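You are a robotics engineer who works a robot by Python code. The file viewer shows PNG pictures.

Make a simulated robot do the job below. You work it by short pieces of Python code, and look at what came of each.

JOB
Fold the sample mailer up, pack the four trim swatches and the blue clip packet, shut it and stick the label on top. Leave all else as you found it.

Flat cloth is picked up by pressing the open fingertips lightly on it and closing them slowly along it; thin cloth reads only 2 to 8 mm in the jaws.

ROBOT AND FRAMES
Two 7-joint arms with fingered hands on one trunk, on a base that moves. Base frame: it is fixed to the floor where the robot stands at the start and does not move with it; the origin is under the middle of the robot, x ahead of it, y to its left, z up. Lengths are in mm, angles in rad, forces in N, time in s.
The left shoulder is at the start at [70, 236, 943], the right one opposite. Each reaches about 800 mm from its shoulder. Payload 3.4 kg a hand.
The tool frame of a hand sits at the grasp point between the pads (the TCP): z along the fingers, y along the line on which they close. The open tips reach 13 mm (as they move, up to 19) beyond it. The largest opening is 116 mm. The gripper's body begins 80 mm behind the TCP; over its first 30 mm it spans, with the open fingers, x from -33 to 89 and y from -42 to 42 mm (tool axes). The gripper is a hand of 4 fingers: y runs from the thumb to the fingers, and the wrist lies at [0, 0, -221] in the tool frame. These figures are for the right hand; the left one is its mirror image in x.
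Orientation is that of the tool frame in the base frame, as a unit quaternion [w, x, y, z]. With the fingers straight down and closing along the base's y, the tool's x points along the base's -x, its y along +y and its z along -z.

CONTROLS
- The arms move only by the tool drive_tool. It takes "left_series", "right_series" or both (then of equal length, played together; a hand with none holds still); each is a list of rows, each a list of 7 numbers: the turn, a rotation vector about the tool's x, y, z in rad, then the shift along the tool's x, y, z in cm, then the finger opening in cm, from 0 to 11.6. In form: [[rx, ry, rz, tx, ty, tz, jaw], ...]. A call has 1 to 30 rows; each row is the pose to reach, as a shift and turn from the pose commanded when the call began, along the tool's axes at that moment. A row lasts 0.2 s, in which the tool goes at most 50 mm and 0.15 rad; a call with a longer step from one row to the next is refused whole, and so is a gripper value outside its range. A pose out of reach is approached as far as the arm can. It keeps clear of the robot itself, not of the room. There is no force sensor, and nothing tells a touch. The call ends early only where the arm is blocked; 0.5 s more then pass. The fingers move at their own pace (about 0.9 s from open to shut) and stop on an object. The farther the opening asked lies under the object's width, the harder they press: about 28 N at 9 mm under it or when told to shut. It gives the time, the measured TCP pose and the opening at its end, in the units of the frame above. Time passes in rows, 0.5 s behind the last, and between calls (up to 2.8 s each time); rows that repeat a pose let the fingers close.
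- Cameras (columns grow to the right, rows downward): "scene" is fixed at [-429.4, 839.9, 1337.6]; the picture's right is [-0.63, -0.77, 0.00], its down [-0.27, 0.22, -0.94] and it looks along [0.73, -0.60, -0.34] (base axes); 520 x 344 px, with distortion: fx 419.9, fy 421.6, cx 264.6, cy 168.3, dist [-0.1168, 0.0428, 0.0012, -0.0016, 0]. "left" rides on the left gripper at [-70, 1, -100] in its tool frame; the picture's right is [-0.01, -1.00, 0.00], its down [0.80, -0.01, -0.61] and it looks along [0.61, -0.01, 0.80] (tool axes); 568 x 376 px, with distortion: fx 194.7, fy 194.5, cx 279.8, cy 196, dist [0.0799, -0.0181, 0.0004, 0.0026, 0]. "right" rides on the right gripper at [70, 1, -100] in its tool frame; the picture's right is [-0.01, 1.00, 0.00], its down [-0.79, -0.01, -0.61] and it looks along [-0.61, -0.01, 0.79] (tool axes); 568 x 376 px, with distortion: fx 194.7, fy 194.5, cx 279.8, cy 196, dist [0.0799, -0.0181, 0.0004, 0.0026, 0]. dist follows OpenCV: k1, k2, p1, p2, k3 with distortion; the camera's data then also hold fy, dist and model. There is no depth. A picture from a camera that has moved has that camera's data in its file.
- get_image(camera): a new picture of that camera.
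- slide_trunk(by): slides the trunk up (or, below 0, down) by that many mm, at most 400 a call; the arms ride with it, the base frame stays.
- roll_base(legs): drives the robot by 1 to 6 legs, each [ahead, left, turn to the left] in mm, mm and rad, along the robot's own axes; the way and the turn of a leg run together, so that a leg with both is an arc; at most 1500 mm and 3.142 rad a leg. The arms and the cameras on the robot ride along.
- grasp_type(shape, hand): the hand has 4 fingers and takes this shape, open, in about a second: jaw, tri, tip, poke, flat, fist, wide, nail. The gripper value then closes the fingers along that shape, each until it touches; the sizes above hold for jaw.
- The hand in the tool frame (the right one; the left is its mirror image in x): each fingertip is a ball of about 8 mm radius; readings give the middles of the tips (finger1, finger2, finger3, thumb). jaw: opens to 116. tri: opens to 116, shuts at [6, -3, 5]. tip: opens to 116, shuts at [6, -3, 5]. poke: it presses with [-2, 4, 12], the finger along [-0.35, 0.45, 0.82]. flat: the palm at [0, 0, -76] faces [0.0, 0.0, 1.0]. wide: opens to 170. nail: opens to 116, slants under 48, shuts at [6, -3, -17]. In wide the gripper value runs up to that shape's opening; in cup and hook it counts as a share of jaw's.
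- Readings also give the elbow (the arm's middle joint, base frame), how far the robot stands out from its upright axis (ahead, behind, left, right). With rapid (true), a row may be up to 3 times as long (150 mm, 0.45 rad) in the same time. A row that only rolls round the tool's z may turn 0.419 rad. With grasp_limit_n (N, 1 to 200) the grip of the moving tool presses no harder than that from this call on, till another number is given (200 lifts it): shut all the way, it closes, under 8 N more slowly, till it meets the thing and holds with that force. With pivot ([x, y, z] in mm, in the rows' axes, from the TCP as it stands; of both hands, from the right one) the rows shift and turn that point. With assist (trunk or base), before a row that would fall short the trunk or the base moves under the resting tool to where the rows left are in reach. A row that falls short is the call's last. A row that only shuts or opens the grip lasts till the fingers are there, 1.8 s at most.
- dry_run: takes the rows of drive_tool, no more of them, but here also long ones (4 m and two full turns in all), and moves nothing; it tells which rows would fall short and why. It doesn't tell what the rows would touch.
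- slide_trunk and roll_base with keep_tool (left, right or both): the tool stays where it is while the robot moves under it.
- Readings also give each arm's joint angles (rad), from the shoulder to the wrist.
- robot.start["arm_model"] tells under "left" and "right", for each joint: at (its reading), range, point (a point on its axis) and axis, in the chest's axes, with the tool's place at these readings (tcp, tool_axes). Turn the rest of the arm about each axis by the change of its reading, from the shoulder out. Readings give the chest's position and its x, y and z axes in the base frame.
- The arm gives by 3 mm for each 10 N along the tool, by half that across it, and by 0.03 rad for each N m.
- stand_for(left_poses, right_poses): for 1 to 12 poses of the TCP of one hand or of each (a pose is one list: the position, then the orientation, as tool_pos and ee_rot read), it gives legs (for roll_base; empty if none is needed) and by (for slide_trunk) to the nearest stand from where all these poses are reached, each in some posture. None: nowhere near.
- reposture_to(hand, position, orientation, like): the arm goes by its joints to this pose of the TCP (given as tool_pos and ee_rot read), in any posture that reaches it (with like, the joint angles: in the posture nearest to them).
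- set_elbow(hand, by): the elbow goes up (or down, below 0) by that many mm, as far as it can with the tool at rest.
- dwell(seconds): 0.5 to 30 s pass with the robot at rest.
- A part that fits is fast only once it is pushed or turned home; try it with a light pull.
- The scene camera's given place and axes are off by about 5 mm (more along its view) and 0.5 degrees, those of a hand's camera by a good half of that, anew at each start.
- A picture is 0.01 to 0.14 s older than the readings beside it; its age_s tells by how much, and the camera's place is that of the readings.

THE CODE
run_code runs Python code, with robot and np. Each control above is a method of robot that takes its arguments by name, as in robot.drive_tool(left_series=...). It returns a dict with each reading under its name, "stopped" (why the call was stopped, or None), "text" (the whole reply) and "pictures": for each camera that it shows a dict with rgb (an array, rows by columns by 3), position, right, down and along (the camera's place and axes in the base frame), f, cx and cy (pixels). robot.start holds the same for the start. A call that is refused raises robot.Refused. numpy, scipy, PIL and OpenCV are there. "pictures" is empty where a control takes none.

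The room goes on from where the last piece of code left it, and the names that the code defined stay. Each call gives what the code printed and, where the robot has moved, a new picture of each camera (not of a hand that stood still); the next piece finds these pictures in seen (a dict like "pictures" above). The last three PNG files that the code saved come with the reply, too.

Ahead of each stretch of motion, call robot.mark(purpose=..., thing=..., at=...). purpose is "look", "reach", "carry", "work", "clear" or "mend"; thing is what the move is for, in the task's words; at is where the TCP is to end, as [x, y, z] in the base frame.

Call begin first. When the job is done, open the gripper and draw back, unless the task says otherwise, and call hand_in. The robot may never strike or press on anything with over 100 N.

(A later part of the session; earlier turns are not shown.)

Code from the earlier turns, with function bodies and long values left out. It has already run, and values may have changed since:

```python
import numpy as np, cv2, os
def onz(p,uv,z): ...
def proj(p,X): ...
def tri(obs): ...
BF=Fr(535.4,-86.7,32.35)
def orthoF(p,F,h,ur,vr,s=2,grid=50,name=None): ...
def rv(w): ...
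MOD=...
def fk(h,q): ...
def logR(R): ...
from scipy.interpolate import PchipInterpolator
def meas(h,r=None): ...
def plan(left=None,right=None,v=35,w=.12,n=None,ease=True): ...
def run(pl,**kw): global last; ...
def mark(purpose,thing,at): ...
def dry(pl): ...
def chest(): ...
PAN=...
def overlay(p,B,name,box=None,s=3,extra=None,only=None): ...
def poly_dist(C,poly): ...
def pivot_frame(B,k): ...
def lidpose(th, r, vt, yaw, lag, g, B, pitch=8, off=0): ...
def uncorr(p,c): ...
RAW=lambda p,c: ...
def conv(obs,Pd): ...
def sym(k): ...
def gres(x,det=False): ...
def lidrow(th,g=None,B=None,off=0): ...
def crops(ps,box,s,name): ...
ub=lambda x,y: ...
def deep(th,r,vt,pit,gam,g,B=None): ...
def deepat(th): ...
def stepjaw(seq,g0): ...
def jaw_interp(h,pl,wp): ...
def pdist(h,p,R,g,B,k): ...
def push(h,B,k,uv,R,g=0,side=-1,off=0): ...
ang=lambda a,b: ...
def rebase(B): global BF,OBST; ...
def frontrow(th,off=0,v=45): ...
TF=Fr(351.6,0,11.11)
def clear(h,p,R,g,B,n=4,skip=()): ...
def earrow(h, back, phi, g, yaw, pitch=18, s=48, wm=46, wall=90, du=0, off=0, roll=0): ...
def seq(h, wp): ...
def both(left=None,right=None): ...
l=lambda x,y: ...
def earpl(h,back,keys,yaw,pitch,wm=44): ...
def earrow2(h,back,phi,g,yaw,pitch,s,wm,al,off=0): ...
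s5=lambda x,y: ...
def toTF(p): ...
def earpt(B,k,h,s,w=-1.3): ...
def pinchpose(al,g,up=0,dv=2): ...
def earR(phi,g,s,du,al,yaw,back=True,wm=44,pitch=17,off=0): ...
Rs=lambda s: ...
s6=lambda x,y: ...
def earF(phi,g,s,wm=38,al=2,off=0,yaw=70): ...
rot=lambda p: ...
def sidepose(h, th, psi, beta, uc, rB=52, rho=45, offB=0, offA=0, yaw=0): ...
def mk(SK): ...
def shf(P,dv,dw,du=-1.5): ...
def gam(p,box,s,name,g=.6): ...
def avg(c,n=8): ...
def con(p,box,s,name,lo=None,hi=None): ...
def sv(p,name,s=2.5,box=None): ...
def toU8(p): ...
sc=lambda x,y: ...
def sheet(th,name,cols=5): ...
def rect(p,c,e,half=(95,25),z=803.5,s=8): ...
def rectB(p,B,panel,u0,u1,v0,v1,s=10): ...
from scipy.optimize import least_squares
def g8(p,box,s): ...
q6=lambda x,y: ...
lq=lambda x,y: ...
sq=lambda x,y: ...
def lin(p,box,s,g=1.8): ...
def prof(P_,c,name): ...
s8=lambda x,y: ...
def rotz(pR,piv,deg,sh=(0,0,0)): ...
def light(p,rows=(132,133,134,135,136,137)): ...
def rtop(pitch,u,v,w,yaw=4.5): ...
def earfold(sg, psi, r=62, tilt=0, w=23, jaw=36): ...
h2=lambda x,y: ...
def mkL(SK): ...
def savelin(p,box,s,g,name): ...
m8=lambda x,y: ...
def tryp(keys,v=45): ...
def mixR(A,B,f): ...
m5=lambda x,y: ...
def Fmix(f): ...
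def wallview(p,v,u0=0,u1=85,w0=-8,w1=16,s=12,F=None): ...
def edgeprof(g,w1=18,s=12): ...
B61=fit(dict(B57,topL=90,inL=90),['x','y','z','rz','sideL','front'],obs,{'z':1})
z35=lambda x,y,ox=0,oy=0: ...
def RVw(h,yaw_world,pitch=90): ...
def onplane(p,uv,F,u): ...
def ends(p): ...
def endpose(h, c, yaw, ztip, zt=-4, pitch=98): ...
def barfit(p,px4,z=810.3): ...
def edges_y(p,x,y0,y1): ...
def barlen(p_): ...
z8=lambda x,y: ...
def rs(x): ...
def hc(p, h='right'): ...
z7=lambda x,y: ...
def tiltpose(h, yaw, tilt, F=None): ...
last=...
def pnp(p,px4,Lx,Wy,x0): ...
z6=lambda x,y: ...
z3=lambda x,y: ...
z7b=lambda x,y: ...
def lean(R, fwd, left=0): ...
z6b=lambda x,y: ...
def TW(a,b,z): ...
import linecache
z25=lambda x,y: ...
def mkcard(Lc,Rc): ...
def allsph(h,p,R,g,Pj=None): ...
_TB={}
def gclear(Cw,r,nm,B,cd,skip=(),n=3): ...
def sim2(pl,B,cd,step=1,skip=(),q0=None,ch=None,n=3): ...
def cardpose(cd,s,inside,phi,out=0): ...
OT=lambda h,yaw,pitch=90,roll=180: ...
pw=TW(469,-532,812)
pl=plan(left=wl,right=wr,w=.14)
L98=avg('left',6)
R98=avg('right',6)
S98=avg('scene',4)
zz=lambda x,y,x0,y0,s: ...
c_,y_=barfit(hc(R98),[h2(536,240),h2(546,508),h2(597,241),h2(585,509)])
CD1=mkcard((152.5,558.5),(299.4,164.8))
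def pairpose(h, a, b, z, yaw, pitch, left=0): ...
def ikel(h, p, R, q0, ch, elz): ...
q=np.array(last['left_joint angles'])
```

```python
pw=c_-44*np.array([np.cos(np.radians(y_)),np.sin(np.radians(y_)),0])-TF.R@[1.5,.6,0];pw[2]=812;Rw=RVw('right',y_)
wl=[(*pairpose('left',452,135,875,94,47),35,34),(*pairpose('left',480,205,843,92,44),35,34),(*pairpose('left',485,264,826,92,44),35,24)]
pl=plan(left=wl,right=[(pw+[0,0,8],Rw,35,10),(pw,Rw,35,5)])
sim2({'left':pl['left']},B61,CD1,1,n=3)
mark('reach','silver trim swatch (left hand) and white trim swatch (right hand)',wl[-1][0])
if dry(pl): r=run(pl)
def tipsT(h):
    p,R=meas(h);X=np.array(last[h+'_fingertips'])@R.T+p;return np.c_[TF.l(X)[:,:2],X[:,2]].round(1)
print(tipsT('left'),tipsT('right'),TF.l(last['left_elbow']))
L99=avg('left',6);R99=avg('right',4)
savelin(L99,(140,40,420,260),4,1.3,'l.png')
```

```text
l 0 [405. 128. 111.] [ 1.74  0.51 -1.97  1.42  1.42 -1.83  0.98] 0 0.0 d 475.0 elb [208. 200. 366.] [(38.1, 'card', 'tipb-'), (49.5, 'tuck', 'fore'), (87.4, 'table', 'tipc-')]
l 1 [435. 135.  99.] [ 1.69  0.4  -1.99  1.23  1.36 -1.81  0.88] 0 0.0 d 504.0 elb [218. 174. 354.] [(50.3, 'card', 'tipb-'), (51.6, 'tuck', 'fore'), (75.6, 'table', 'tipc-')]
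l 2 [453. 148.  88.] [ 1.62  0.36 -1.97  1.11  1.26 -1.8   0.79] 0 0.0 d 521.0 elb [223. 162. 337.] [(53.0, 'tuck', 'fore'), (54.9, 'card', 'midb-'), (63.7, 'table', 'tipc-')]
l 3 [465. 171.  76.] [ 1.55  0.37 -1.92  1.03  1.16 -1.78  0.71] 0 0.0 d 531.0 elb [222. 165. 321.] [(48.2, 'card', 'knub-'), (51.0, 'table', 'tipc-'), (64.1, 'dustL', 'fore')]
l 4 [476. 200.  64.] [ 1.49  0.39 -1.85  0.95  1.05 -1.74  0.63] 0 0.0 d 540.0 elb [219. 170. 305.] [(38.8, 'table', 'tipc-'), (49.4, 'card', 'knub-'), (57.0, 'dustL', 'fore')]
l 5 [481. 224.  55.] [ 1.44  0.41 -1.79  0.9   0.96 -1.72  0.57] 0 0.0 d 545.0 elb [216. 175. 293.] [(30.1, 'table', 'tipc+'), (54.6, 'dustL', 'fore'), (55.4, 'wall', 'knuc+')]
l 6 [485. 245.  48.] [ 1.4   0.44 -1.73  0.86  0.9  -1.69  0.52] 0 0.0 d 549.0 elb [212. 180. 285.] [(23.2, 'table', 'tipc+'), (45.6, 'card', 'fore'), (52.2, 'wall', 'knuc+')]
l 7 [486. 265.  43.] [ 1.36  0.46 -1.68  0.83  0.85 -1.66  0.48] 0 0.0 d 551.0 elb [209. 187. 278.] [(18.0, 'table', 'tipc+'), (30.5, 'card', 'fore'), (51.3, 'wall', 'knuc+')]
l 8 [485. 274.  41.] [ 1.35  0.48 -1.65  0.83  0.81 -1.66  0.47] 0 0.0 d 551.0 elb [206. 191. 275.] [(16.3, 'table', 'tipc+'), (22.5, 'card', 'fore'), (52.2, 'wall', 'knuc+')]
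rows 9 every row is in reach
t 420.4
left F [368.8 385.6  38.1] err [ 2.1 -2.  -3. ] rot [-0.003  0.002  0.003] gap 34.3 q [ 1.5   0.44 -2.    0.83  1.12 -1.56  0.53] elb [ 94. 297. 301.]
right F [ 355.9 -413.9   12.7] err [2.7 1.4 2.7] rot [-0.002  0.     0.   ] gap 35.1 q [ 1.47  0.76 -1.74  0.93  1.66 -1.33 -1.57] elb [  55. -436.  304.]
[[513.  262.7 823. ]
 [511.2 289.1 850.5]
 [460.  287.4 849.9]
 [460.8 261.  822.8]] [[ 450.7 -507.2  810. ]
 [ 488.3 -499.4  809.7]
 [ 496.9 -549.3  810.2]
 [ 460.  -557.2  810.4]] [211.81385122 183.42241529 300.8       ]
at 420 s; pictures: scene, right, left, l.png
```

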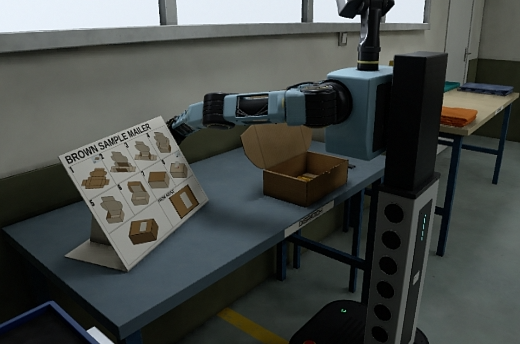

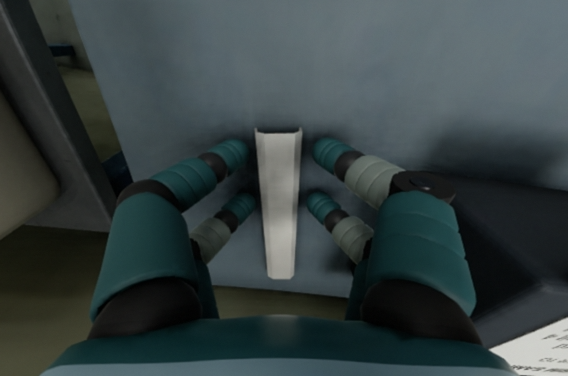

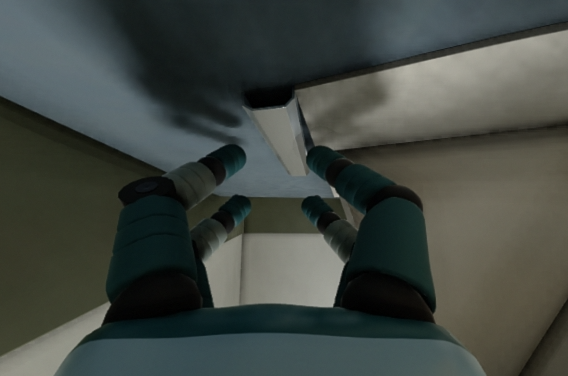

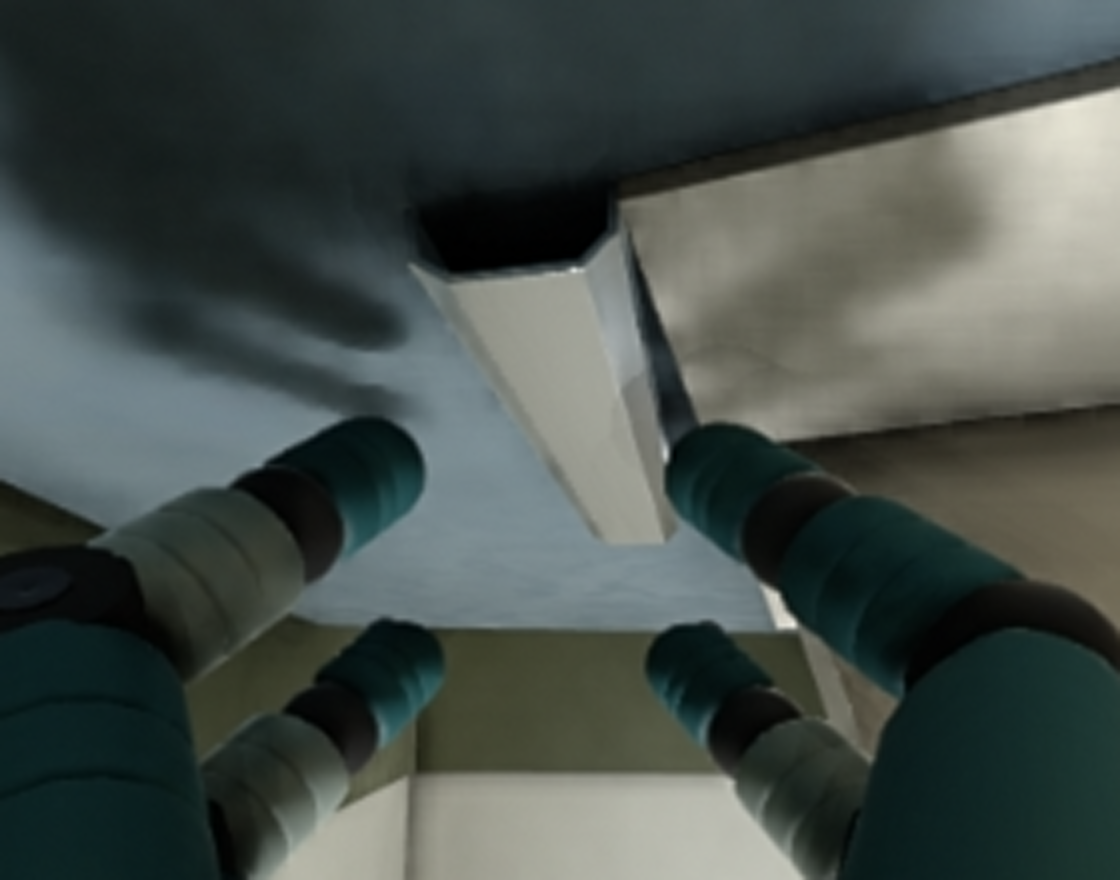

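```python
z4=lambda x,y:zz(x,y,140,40,4)
for z in(810,811.5):
    print(z,[toTF(onz(L99,z4(*k),z)).round(1) for k in((452,280),(580,272),(608,543),(664,542))])
print('plate',[toTF(onz(L99,z4(*k),804.5)).round(1) for k in((622,200),(697,420),(1120,90))],'foot',[toTF(onz(L99,z4(*k),801.5)).round(1) for k in((410,208),(613,183))])
p,R=meas('left');X=np.array(last['left_fingertips'])@R.T+p
print((proj(L99,X)-[140,40]+.5)*4)
print(toTF(tri([(L99,z4(622,200)),(L98,zz(405,252,160,105,12))])[0]),tri([(L99,z4(580,272)),(L98,zz(358,322,160,105,12))]))
```

```text
810 [array([498. , 236.7,   8. ]), array([482.9, 234.1,   8. ]), array([464.8, 375.2,   8. ]), array([448.4, 372.5,   8. ])]
811.5 [array([497.8, 234.2,   9.5]), array([483. , 231.6,   9.5]), array([465.5, 368.6,   9.5]), array([449.6, 366. ,   9.5])]
plate [array([478.6, 229.2,   2.5]), array([456.3, 291.9,   2.5]), array([435.4, 213.4,   2.5])] foot [array([503.2, 236.4,  -0.5]), array([479.4, 230.7,  -0.5])]
[[367.38474458 455.63762392]
 [401.23029877 652.1491662 ]
 [684.14161117 651.85001429]
 [712.81545348 458.84843311]]
[478.6 229.1   2.5] (array([780.9, 320.6, 811.3]), [0.0, 0.0])
at 420 s; pictures: none, as the robot has not moved
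```

```python
PP=lambda a,b,z,yaw=92,pit=44,left=0:pairpose('left',a,b,z,yaw,pit,left)
mark('reach','silver trim swatch: nudge it off the card\'s base plate',PP(501,264,811.5)[0])
r=run(both(left=[(*PP(485,264,817.6),35,2),(*PP(500.5,264,817.4),35,3),(*PP(501,264,811.8),35,2)]))
print(tipsT('left'))
L100=avg('left',4);savelin(L100,(140,40,420,260),4,1.3,'l.png')
```

```text
t 422.5
left F [385.8 387.4  25.9] err [ 3.2 -0.2 -1. ] rot [-0.003  0.003  0.   ] gap 34.4 q [ 1.42  0.31 -1.98  0.56  1.12 -1.49  0.43] elb [100. 262. 278.]
right F [ 356.  -414.2   12.8] err [2.9 1.  2.8] rot [0.    0.002 0.   ] gap 34.5 q [ 1.47  0.76 -1.74  0.93  1.66 -1.33 -1.58] elb [  56. -436.  301.]
[[530.  264.5 810.8]
 [528.4 290.9 838.3]
 [477.1 289.3 837.7]
 [479.  263.  810.5]]
at 423 s; pictures: scene, left, l.png
```

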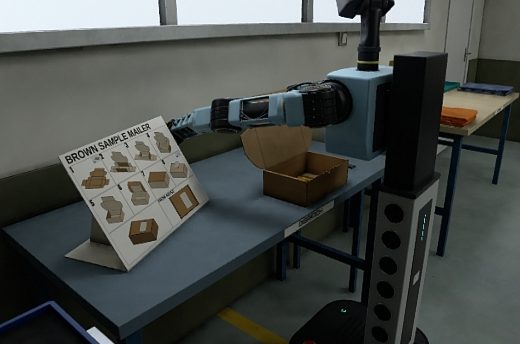

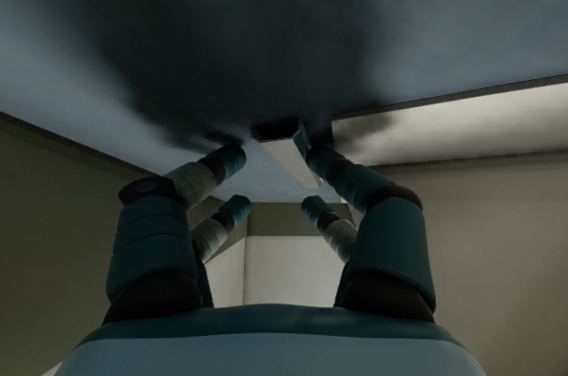

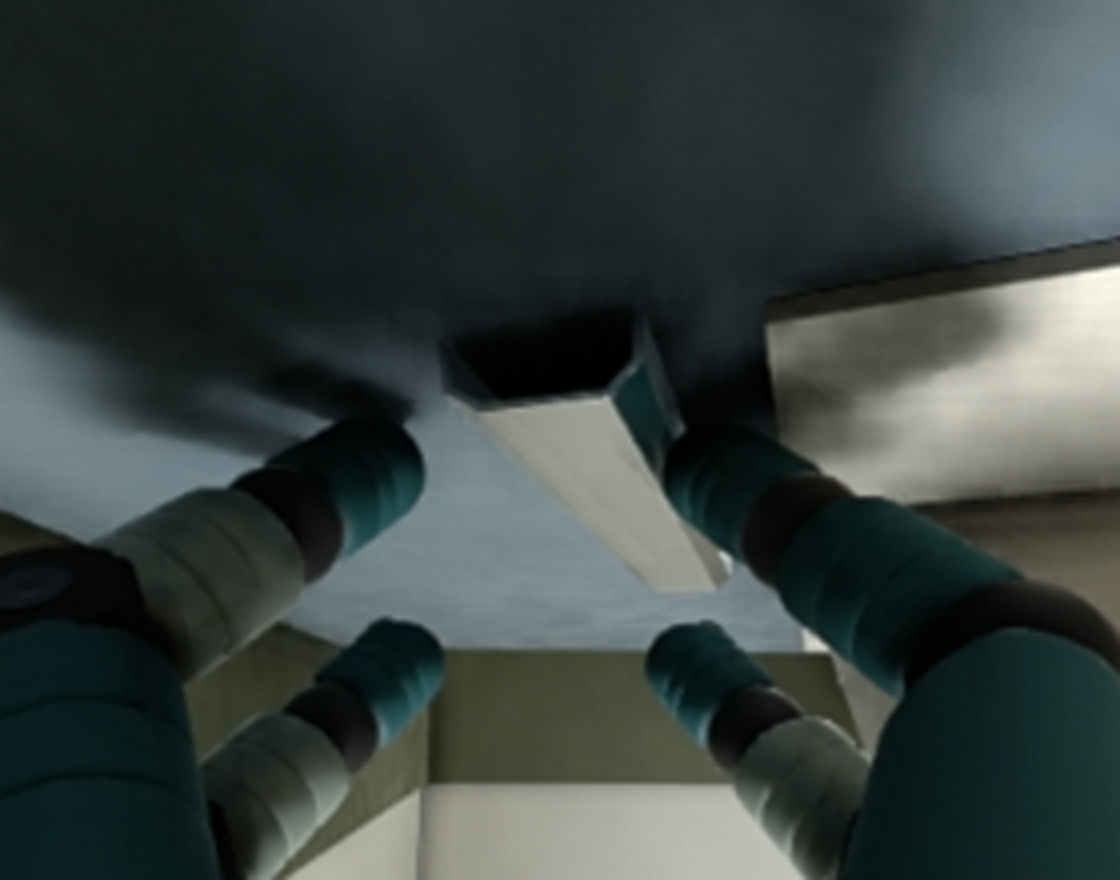

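```python
mark('reach','silver trim swatch (left hand) and white trim swatch (right hand)',PP(499,264,810)[0])
r=run(both(left=[(*PP(498,264,810),35,1)]))
r=run(both(left=[(*PP(498,264,810),0,1)],right=[(pw,Rw,0,1)]),grasp_limit_n=3)
print(tipsT('left'),tipsT('right'),last['left_fingertips'])
L101=avg('left',4);savelin(L101,(140,40,420,260),4,1.3,'l.png')
```

```text
t 423.4
left F [381.4 385.8  24.4] err [ 1.8 -1.8 -0.7] rot [-0.     0.    -0.001] gap 35.1 q [ 1.43  0.34 -1.98  0.62  1.11 -1.5   0.46] elb [ 98. 270. 281.]
right F [ 356.  -414.2   12.7] err [2.9 1.  2.7] rot [-0.002  0.    -0.002] gap 35.3 q [ 1.47  0.76 -1.74  0.93  1.66 -1.33 -1.58] elb [  56. -436.  301.]
t 424.6
left F [381.3 386.1  24.4] err [ 1.6 -1.5 -0.7] rot [-0.002  0.001  0.002] gap 16.6 q [ 1.43  0.34 -1.98  0.61  1.11 -1.5   0.46] elb [ 98. 270. 281.]
right F [ 355.9 -414.    12.7] err [2.8 1.2 2.7] rot [-0.002  0.    -0.002] gap 21.3 q [ 1.47  0.76 -1.74  0.93  1.66 -1.33 -1.58] elb [  56. -436.  301.]
[[520.3 263.2 809.9]
 [509.2 289.8 836.8]
 [490.3 288.4 836.9]
 [480.6 262.3 811. ]] [[ 451.8 -513.5  809.5]
 [ 489.2 -506.1  811.2]
 [ 495.  -542.   810.8]
 [ 458.7 -548.9  810.7]] [[-18.6, 20.7, 4.5], [19.5, 10.6, 5.2], [19.1, -8.4, 4.7], [-17.4, -19.0, 4.2]]
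at 425 s; pictures: scene, right, left, l.png
```

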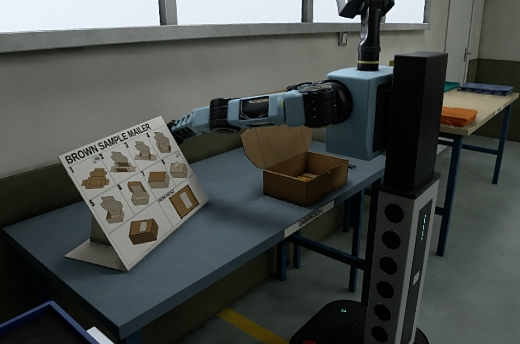

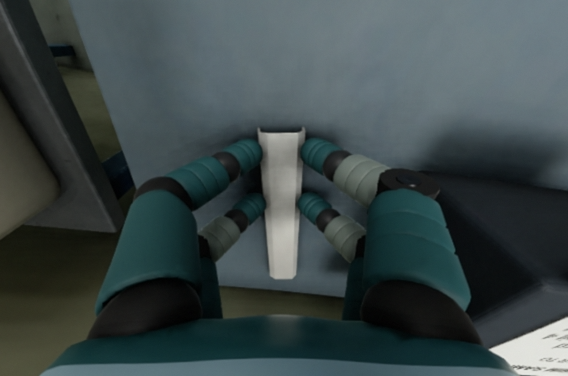

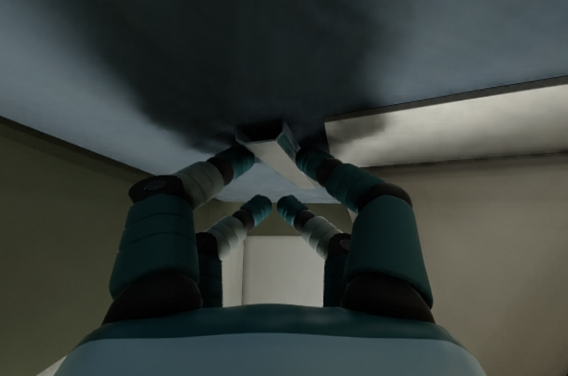

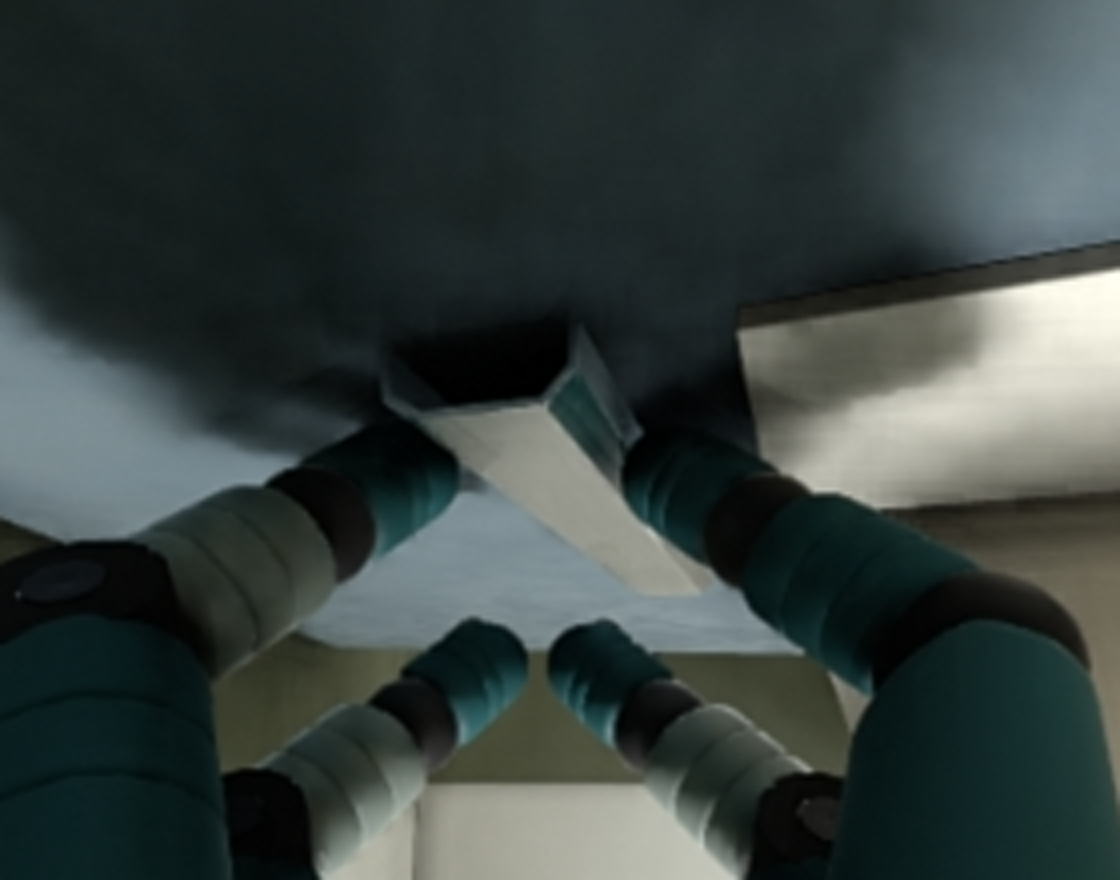

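```python
wlp=[(503,225,90,50),(504,180,84,60),(495,135,68,68),(462,108,42,70),(415,108,15,68),(365,120,-8,66),(315,122,-22,66),(268,135,-20,68)]
wl=[(*PP(a,b,809.3,y,p_),0,22) for a,b,y,p_ in wlp]
wr=[(TW(400,-536,812),OT('right',5),0,20),(TW(295,-530,812),OT('right',0),0,20)]
def densePP(h,wps,z,v=22,w=.13,start=None):
    # smooth path of the camera-side pair: rows of (a,b,yaw,pitch)
    A=np.array(wps,float);d=np.diff(A,axis=0);T=np.r_[0,np.cumsum(np.maximum(np.hypot(d[:,0],d[:,1])/v,np.radians(np.hypot(d[:,2],d[:,3]))/w))]
    N=int(np.ceil(T[-1]+1));vel=np.ones(N);vel[0]=vel[-1]=.5;X=PchipInterpolator(T,A)(np.cumsum(vel)/vel.sum()*T[-1]*(1-1e-9))
    return [(*pairpose(h,a,b,z,y,p_),0) for a,b,y,p_ in X]
sl=densePP('left',[(498,264,92,44)]+wlp,809.3)
q=np.array(last['left_joint angles'])
for i,(p,R,j) in enumerate(sl):
    o=[]
    for elz in(1090,1150):
        q1,e,Pj=ikel('left',p,R,q,chest(),elz);o.append(gclear(*allsph('left',p,R,24,Pj),B61,CD1,skip=('table',),n=2))
    q=q1;print(i,TF.l(p+R@[-19,0,5]).round(),q1.round(2),round(e),np.linalg.norm(Pj[5]-Pj[1]).round(),o)
```

```text
0 [500. 253.   7.] [ 1.57  0.22 -2.55  0.61  1.66 -1.35  0.48] 0 568.0 [[(38.8, 'card', 'fore'), (40.6, 'wall', 'knuc+')], [(40.6, 'wall', 'knuc+'), (44.7, 'card', 'fore')]]
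1 [503. 231.   7.] [ 1.6   0.21 -2.55  0.66  1.71 -1.32  0.48] 0 565.0 [[(38.5, 'wall', 'knuc+'), (44.8, 'card', 'fore')], [(38.5, 'wall', 'knuc+'), (54.0, 'card', 'fore')]]
2 [504. 209.   7.] [ 1.65  0.22 -2.55  0.73  1.77 -1.28  0.47] 0 559.0 [[(37.8, 'wall', 'knub+'), (47.7, 'card', 'fore')], [(37.8, 'wall', 'knub+'), (59.9, 'card', 'fore')]]
3 [504. 187.   7.] [ 1.7   0.24 -2.55  0.82  1.83 -1.23  0.44] 0 552.0 [[(36.9, 'wall', 'knub+'), (48.9, 'card', 'fore')], [(36.9, 'wall', 'knub+'), (63.1, 'card', 'fore')]]
4 [503. 166.   7.] [ 1.72  0.3  -2.44  0.9   1.76 -1.21  0.4 ] 0 544.0 [[(36.9, 'wall', 'knub+'), (51.3, 'card', 'fore')], [(36.9, 'wall', 'knub+'), (64.5, 'card', 'fore')]]
5 [499. 146.   7.] [ 1.71  0.38 -2.3   1.01  1.65 -1.2   0.34] 0 533.0 [[(39.7, 'wall', 'knub+'), (53.6, 'card', 'fore')], [(39.7, 'wall', 'knub+'), (64.2, 'card', 'fore')]]
6 [494. 132.   7.] [ 1.71  0.44 -2.22  1.1   1.57 -1.19  0.27] 0 522.0 [[(44.3, 'wall', 'knub+'), (55.9, 'card', 'fore')], [(44.3, 'wall', 'knub+'), (65.8, 'card', 'fore')]]
7 [486. 121.   7.] [ 1.7   0.5  -2.17  1.2   1.5  -1.17  0.21] 0 508.0 [[(52.3, 'wall', 'knub+'), (58.8, 'card', 'fore')], [(52.3, 'wall', 'knub+'), (68.2, 'card', 'fore')]]
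8 [476. 113.   7.] [ 1.7   0.55 -2.13  1.31  1.44 -1.16  0.15] 0 493.0 [[(61.7, 'card', 'fore'), (61.8, 'dustL', 'fore')], [(63.3, 'wall', 'knub+'), (70.7, 'card', 'fore')]]
9 [465. 108.   7.] [ 1.71  0.62 -2.11  1.41  1.39 -1.14  0.07] 0 477.0 [[(60.1, 'dustL', 'fore'), (63.7, 'card', 'fore')], [(72.3, 'card', 'fore'), (74.2, 'dustL', 'fore')]]
10 [454. 108.   7.] [ 1.71  0.68 -2.1   1.51  1.33 -1.11 -0.01] 0 461.0 [[(56.7, 'dustL', 'fore'), (65.6, 'card', 'fore')], [(70.5, 'dustL', 'fore'), (72.5, 'card', 'palm')]]
11 [441. 108.   7.] [ 1.72  0.75 -2.1   1.6   1.28 -1.08 -0.08] 0 443.0 [[(53.4, 'dustL', 'fore'), (64.2, 'card', 'palm')], [(62.5, 'dustL', 'fore'), (64.2, 'card', 'palm')]]
12 [428. 108.   7.] [ 1.73  0.81 -2.1   1.7   1.22 -1.05 -0.16] 0 424.0 [[(45.5, 'dustL', 'fore'), (54.0, 'card', 'proc-')], [(54.0, 'card', 'proc-'), (54.4, 'dustL', 'fore')]]
13 [413. 108.   7.] [ 1.74  0.88 -2.11  1.79  1.18 -1.02 -0.25] 0 406.0 [[(40.5, 'dustL', 'fore'), (43.7, 'card', 'proc-')], [(43.7, 'card', 'proc-'), (44.9, 'dustL', 'fore')]]
14 [399. 111.   7.] [ 1.76  0.96 -2.14  1.88  1.14 -0.97 -0.36] 0 387.0 [[(31.5, 'card', 'proc-'), (32.0, 'dustL', 'fore')], [(31.5, 'card', 'proc-'), (36.1, 'dustL', 'fore')]]
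15 [383. 116.   7.] [ 1.79  1.04 -2.17  1.96  1.11 -0.92 -0.49] 0 370.0 [[(17.4, 'card', 'proc-'), (24.4, 'dustL', 'wrist')], [(17.4, 'card', 'proc-'), (24.4, 'dustL', 'wrist')]]
16 [365. 120.   7.] [ 1.82  1.12 -2.22  2.03  1.11 -0.87 -0.62] 0 354.0 [[(4.8, 'card', 'proc-'), (17.5, 'dustL', 'wrist')], [(4.8, 'card', 'proc-'), (17.5, 'dustL', 'wrist')]]
17 [344. 121.   7.] [ 1.87  1.2  -2.28  2.1   1.13 -0.83 -0.78] 0 338.0 [[(-3.3, 'card', 'proc-'), (15.6, 'dustL', 'wrist')], [(-3.3, 'card', 'proc-'), (15.6, 'dustL', 'wrist')]]
18 [321. 122.   7.] [ 1.95  1.27 -2.37  2.18  1.13 -0.81 -0.9 ] 0 320.0 [[(-8.7, 'card', 'knuc-'), (17.5, 'dustL', 'wrist')], [(-8.7, 'card', 'knuc-'), (17.5, 'dustL', 'wrist')]]
19 [300. 124.   7.] [ 2.06  1.33 -2.49  2.25  1.1  -0.82 -0.89] 0 302.0 [[(2.6, 'card', 'knub-'), (20.3, 'dustL', 'wrist')], [(2.6, 'card', 'knub-'), (20.3, 'dustL', 'wrist')]]
20 [278. 131.   7.] [ 2.12  1.42 -2.55  2.31  1.07 -0.87 -0.91] 0 286.0 [[(7.5, 'card', 'knub-'), (25.7, 'dustL', 'wrist')], [(7.5, 'card', 'knub-'), (25.7, 'dustL', 'wrist')]]
21 [268. 135.   7.] [ 2.12  1.48 -2.55  2.34  1.06 -0.92 -0.92] 0 278.0 [[(10.7, 'card', 'midb-'), (29.7, 'dustL', 'palm')], [(10.7, 'card', 'midb-'), (29.7, 'dustL', 'palm')]]
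at 425 s; pictures: none, as the robot has not moved
```

```python
def lanecl(a,b,y,p_,elb=None):
    p,R=pairpose('left',a,b,809.3,y,p_);C,r_,nm=allsph('left',p,R,24)
    wr_=p-221*R[:,2];el=TW(120,300,1130) if elb is None else elb;d=(el-wr_)/np.linalg.norm(el-wr_)
    C=np.r_[C,[wr_+d*t for t in(45,90,135)]];r_=np.r_[r_,47,47,47];nm=nm+['fore']*3
    Cb=BF.l(C);o=[]
    for k in('dustL','lid','sideL'):
        Rk,tk=_TB[str(B61)][k];c=(Cb-tk)@Rk;o.append((np.hypot(poly_dist(c,PAN[k][3]),np.maximum(np.abs(c[:,2]+1.3)-1.3,0))-r_).min())
    cd=CD1;X=C-cd['o'];q=np.outer(np.clip(X@cd['e'],0,cd['L']),cd['e'])+np.outer(np.clip(X@cd['up'],0,cd['H']),cd['up'])
    return min(o),(np.linalg.norm(X-q,axis=1)-r_-1.5).min()
for y,p_ in((-20,66),(0,72),(-20,72),(-30,72),(-10,55),(0,50),(-10,45),(-40,70)):
    o=[]
    for a in range(420,220,-20):
        bs=np.arange(70,170,2);v=[min(lanecl(a,b,y,p_)) for b in bs];i=int(np.argmax(np.minimum(v,35)));o.append((int(bs[i]),int(v[i])))
    print(y,p_,o)
```

```text
-20 66 [(70, 43), (80, 35), (100, 28), (106, 16), (108, 7), (108, 2), (116, 9), (118, 14), (128, 21), (136, 27)]
0 72 [(70, 43), (70, 35), (98, 32), (102, 18), (110, 4), (122, -1), (126, -3), (130, 2), (132, 8), (138, 21)]
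-20 72 [(70, 52), (70, 43), (82, 35), (98, 26), (104, 13), (108, 4), (118, 6), (122, 9), (128, 17), (138, 23)]
-30 72 [(70, 50), (70, 49), (70, 35), (94, 31), (100, 19), (104, 9), (110, 7), (120, 14), (124, 19), (140, 26)]
-10 55 [(106, 25), (114, 15), (116, 6), (116, 0), (112, -2), (114, 4), (118, 9), (122, 17), (128, 22), (132, 31)]
0 50 [(128, 12), (132, 5), (132, -2), (128, -6), (124, -4), (124, 0), (126, 7), (124, 16), (130, 21), (136, 33)]
-10 45 [(112, 14), (116, 10), (114, 5), (110, 3), (106, 1), (110, 9), (112, 17), (118, 21), (124, 29), (126, 35)]
-40 70 [(70, 37), (70, 36), (70, 40), (90, 34), (98, 24), (102, 15), (104, 11), (112, 15), (126, 22), (138, 30)]
at 425 s; pictures: none, as the robot has not moved
```

```python
overlay(toU8(S98),B61,'s.png',box=(225,105,360,215),s=7,only=['dustL','lid','sideL','front','tuck'])
wlp=[(503,225,90,50),(504,180,84,60),(495,135,68,68),(465,102,42,71),(420,88,10,71),(372,90,-20,71),(332,99,-38,70),(298,106,-38,70),(262,130,-28,70)]
sl=densePP('left',[(498,264,92,44)]+wlp,809.3,v=24,w=.14)
q=np.array(last['left_joint angles'])
for i,(p,R,j) in enumerate(sl):
    o=[]
    for elz in(1090,1160):
        q1,e,Pj=ikel('left',p,R,q,chest(),elz);o.append(gclear(*allsph('left',p,R,24,Pj),B61,CD1,skip=('table',),n=2))
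    q=q1;print(i,TF.l(p+R@[-19,0,5]).round(),q1.round(2),round(e),np.linalg.norm(Pj[5]-Pj[1]).round(),o)
print([np.round(lanecl(a,130,-28,70)) for a in range(260,100,-20)])
```

```text
0 [500. 253.   7.] [ 1.57  0.22 -2.55  0.61  1.66 -1.35  0.48] 0 567.0 [[(39.0, 'card', 'fore'), (40.5, 'wall', 'knuc+')], [(40.5, 'wall', 'knuc+'), (44.9, 'card', 'fore')]]
1 [503. 229.   7.] [ 1.61  0.21 -2.55  0.66  1.72 -1.32  0.48] 0 564.0 [[(38.5, 'wall', 'knuc+'), (45.2, 'card', 'fore')], [(38.5, 'wall', 'knuc+'), (54.6, 'card', 'fore')]]
2 [504. 206.   7.] [ 1.66  0.22 -2.55  0.75  1.78 -1.28  0.47] 0 558.0 [[(37.7, 'wall', 'knub+'), (47.8, 'card', 'fore')], [(37.7, 'wall', 'knub+'), (60.4, 'card', 'fore')]]
3 [504. 183.   7.] [ 1.71  0.24 -2.55  0.83  1.84 -1.21  0.43] 0 551.0 [[(36.7, 'wall', 'knub+'), (49.3, 'card', 'fore')], [(36.7, 'wall', 'knub+'), (63.8, 'card', 'fore')]]
4 [502. 161.   7.] [ 1.76  0.27 -2.54  0.93  1.87 -1.15  0.37] 0 542.0 [[(37.4, 'wall', 'knub+'), (51.8, 'card', 'fore')], [(37.4, 'wall', 'knub+'), (68.0, 'card', 'fore')]]
5 [497. 142.   7.] [ 1.75  0.36 -2.39  1.04  1.73 -1.15  0.32] 0 530.0 [[(40.9, 'wall', 'knub+'), (54.1, 'card', 'fore')], [(40.9, 'wall', 'knub+'), (67.4, 'card', 'fore')]]
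6 [492. 128.   7.] [ 1.75  0.42 -2.3   1.13  1.64 -1.13  0.25] 0 518.0 [[(46.3, 'wall', 'knub+'), (56.8, 'card', 'fore')], [(46.3, 'wall', 'knub+'), (69.1, 'card', 'fore')]]
7 [483. 116.   7.] [ 1.75  0.48 -2.25  1.23  1.57 -1.12  0.18] 0 505.0 [[(54.9, 'wall', 'knub+'), (59.5, 'card', 'fore')], [(54.9, 'wall', 'knub+'), (71.1, 'card', 'fore')]]
8 [473. 107.   7.] [ 1.75  0.54 -2.21  1.32  1.51 -1.1   0.1 ] 0 491.0 [[(62.0, 'dustL', 'fore'), (62.4, 'card', 'fore')], [(65.9, 'wall', 'knub+'), (73.5, 'card', 'fore')]]
9 [463. 101.   7.] [ 1.75  0.59 -2.18  1.41  1.45 -1.08  0.02] 0 476.0 [[(59.3, 'dustL', 'fore'), (65.5, 'card', 'fore')], [(76.0, 'dustL', 'fore'), (76.1, 'card', 'fore')]]
10 [453.  96.   7.] [ 1.76  0.64 -2.17  1.5   1.4  -1.06 -0.06] 0 462.0 [[(54.7, 'dustL', 'fore'), (69.1, 'card', 'fore')], [(71.4, 'dustL', 'fore'), (79.3, 'card', 'fore')]]
11 [442.  92.   7.] [ 1.76  0.69 -2.16  1.58  1.37 -1.03 -0.15] 0 448.0 [[(51.9, 'dustL', 'fore'), (73.2, 'card', 'fore')], [(65.1, 'dustL', 'fore'), (75.9, 'card', 'proc-')]]
12 [431.  89.   7.] [ 1.77  0.74 -2.16  1.65  1.34 -1.   -0.25] 0 434.0 [[(46.9, 'dustL', 'fore'), (69.9, 'card', 'proc-')], [(58.2, 'dustL', 'fore'), (69.9, 'card', 'proc-')]]
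13 [419.  88.   7.] [ 1.78  0.79 -2.16  1.72  1.32 -0.97 -0.37] 0 421.0 [[(42.5, 'dustL', 'fore'), (63.4, 'card', 'proc-')], [(53.6, 'dustL', 'fore'), (63.4, 'card', 'proc-')]]
14 [408.  88.   7.] [ 1.79  0.84 -2.17  1.78  1.31 -0.94 -0.5 ] 0 409.0 [[(41.1, 'dustL', 'fore'), (56.8, 'card', 'proc-')], [(48.2, 'dustL', 'fore'), (56.8, 'card', 'proc-')]]
15 [396.  89.   7.] [ 1.8   0.89 -2.18  1.83  1.31 -0.91 -0.63] 0 398.0 [[(37.0, 'dustL', 'fore'), (50.3, 'card', 'proc-')], [(42.3, 'dustL', 'fore'), (50.3, 'card', 'proc-')]]
16 [383.  89.   7.] [ 1.82  0.94 -2.2   1.88  1.32 -0.88 -0.78] 0 387.0 [[(33.3, 'dustL', 'fore'), (44.1, 'card', 'proc-')], [(38.4, 'dustL', 'wrist'), (44.1, 'card', 'proc-')]]
17 [369.  90.   7.] [ 1.84  0.99 -2.22  1.93  1.34 -0.85 -0.93] 0 376.0 [[(29.8, 'dustL', 'wrist'), (38.3, 'card', 'proc-')], [(29.8, 'dustL', 'wrist'), (38.3, 'card', 'proc-')]]
18 [353.  94.   7.] [ 1.87  1.06 -2.26  1.99  1.38 -0.81 -1.15] 0 364.0 [[(24.1, 'dustL', 'wrist'), (30.9, 'card', 'proc-')], [(24.1, 'dustL', 'wrist'), (30.9, 'card', 'proc-')]]
19 [335.  98.   7.] [ 1.91  1.13 -2.31  2.05  1.4  -0.79 -1.29] 0 350.0 [[(19.8, 'dustL', 'wrist'), (21.8, 'card', 'proc-')], [(19.8, 'dustL', 'wrist'), (21.8, 'card', 'proc-')]]
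20 [313. 103.   7.] [ 1.97  1.19 -2.38  2.13  1.35 -0.8  -1.26] 0 330.0 [[(12.5, 'card', 'knuc-'), (12.6, 'dustL', 'wrist')], [(12.5, 'card', 'knuc-'), (12.6, 'dustL', 'wrist')]]
21 [290. 109.   7.] [ 2.07  1.26 -2.49  2.22  1.3  -0.8  -1.24] 0 310.0 [[(11.4, 'card', 'knuc-'), (12.6, 'dustL', 'wrist')], [(11.4, 'card', 'knuc-'), (12.6, 'dustL', 'wrist')]]
22 [271. 122.   7.] [ 2.13  1.38 -2.55  2.29  1.2  -0.86 -1.15] 0 291.0 [[(17.4, 'card', 'knub-'), (21.2, 'dustL', 'wrist')], [(17.4, 'card', 'knub-'), (21.2, 'dustL', 'wrist')]]
23 [262. 130.   7.] [ 2.13  1.46 -2.55  2.33  1.15 -0.91 -1.09] 0 282.0 [[(17.3, 'card', 'knub-'), (24.6, 'dustL', 'palm')], [(17.3, 'card', 'knub-'), (24.6, 'dustL', 'palm')]]
[array([24., 19.]), array([21., 33.]), array([25., 46.]), array([35., 61.]), array([46., 78.]), array([49., 97.]), array([ 49., 114.]), array([ 49., 132.])]
at 425 s; pictures: s.png
```

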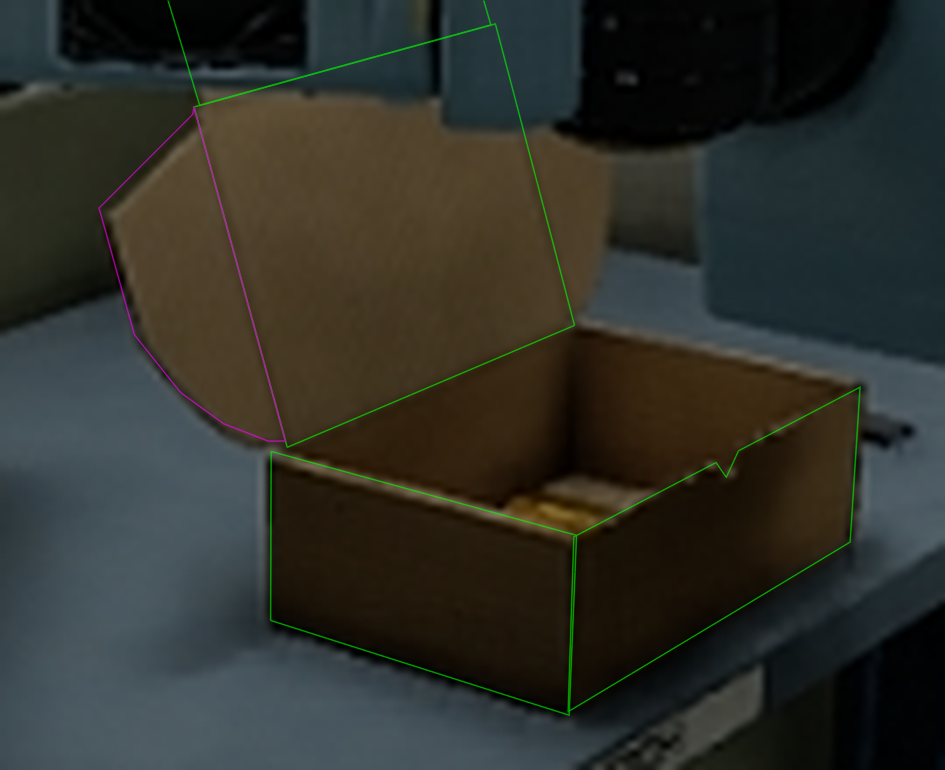

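```python
plr=plan(right=wr,n=17)
pl={'left':sl[:17],'right':plr['right']}
mark('carry','silver trim swatch (left hand) and white trim swatch (right hand): slide them toward the front edge',sl[16][0])
if dry(pl): r=run(pl)
print(tipsT('left'),tipsT('right'),TF.l(last['left_elbow']))
L102=avg('left',4);savelin(L102,(0,0,568,376),2,1.3,'l.png');S102=avg('scene',4);sv(S102,'s.png',5,(130,60,380,230))
```

```text
rows 17 every row is in reach
t 428.6
left F [283.8 199.5  18.5] err [2.6 0.1 0.3] rot [-0.    -0.006  0.003] gap 14.5 q [ 1.58  1.01 -1.91  1.88  1.23 -1.   -0.81] elb [  5. 419. 323.]
right F [ 179.2 -416.4   12.4] err [ 2.2 -0.4  2.4] rot [ 0.004 -0.002  0.002] gap 21.2 q [ 1.48  1.41 -1.78  1.91  1.45 -1.29 -1.05] elb [ -89. -537.  320.]
[[381.7  71.6 810.3]
 [419.1  72.4 822.7]
 [421.8  85.5 822.7]
 [391.  106.7 810.3]] [[ 277.2 -511.4  810.8]
 [ 316.  -511.4  811. ]
 [ 316.5 -547.5  810.6]
 [ 279.7 -547.7  810. ]] [123.01838746 305.21521316 323.4       ]
at 429 s; pictures: scene, right, left, l.png, s.png
```

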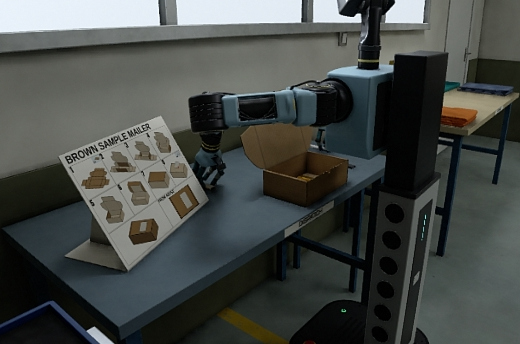

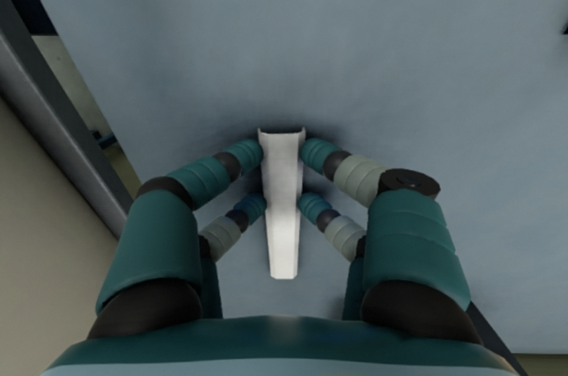

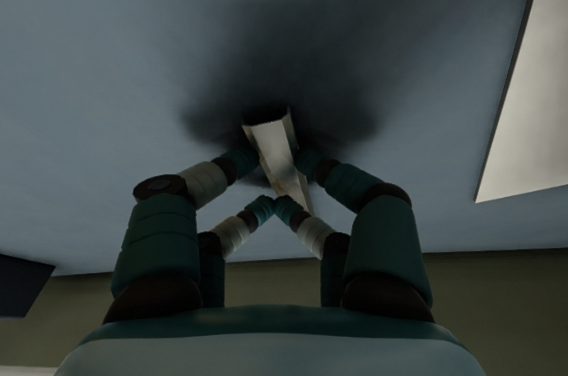

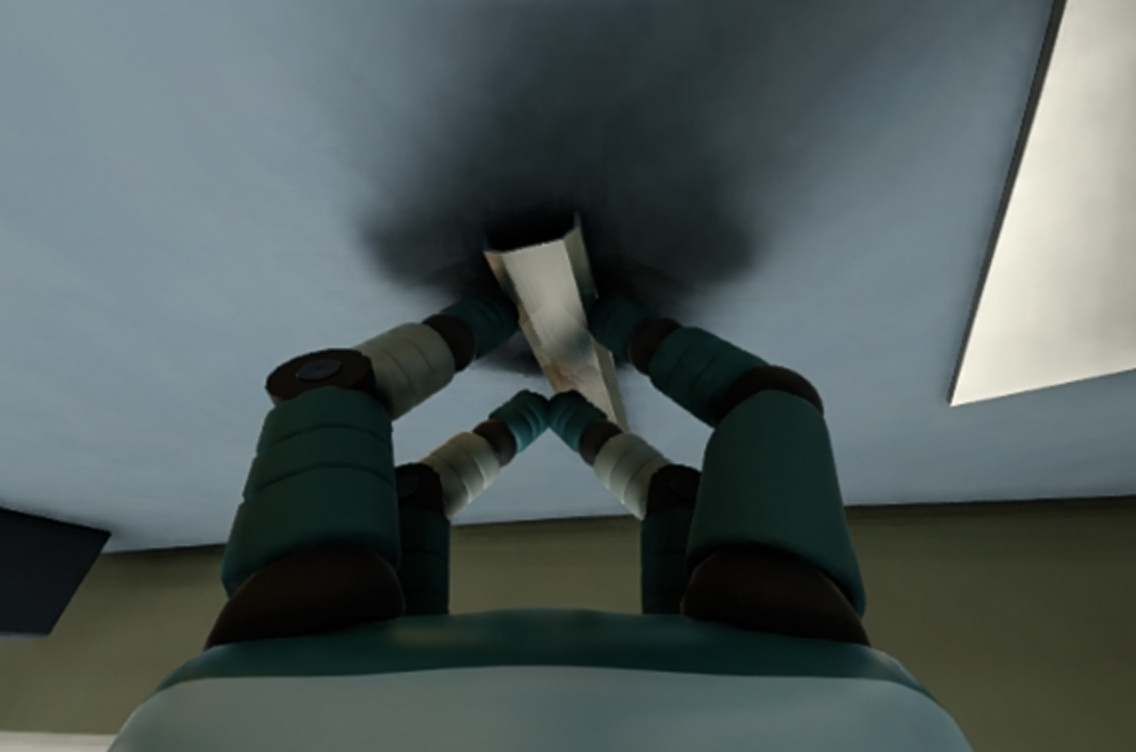

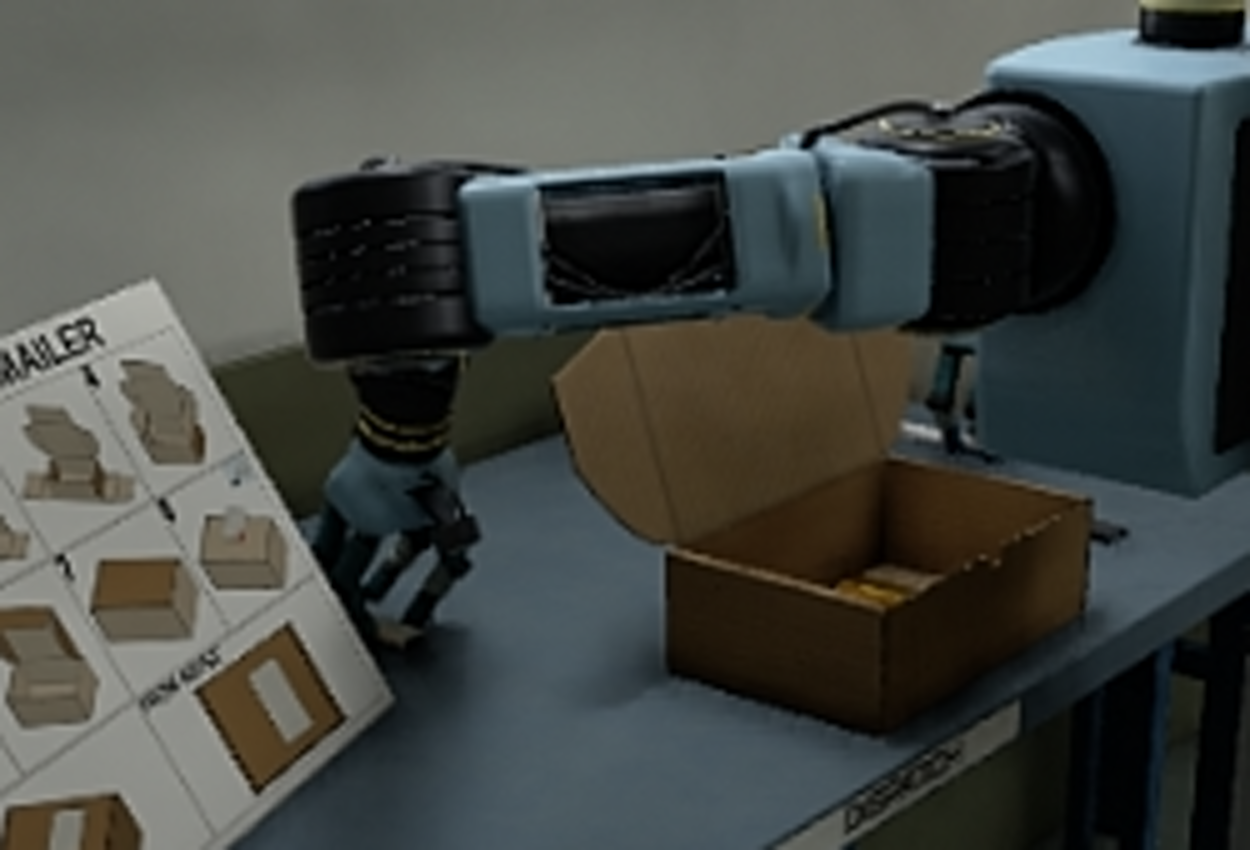

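```python
sl2=densePP('left',[(383,89,-13,71),(332,99,-38,70),(298,106,-38,70),(266,129,-24,70)],809.3,v=22,w=.14)
print(len(sl2),[gclear(*allsph('left',p,R,24),B61,CD1,skip=('table',),n=2) for p,R,j in sl2])
pl={'left':sl2}
mark('carry','silver trim swatch: slide it toward the front edge',sl2[-1][0])
if dry(pl): r=run(pl)
print(tipsT('left'))
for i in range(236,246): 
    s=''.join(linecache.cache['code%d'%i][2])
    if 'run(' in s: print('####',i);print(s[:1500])
```

```text
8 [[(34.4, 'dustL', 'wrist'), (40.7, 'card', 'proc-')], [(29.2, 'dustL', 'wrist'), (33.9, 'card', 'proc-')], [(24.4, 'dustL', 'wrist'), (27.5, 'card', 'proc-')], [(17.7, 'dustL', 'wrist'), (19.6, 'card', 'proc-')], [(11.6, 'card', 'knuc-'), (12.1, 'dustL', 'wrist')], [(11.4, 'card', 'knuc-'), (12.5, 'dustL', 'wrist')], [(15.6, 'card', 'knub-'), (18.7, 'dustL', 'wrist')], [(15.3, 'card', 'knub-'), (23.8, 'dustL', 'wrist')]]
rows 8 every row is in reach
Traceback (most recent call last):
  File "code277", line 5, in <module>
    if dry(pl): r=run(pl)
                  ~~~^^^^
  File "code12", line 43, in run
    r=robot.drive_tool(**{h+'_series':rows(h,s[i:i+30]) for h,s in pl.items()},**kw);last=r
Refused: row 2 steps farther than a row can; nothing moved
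at 429 s; pictures: scene
```

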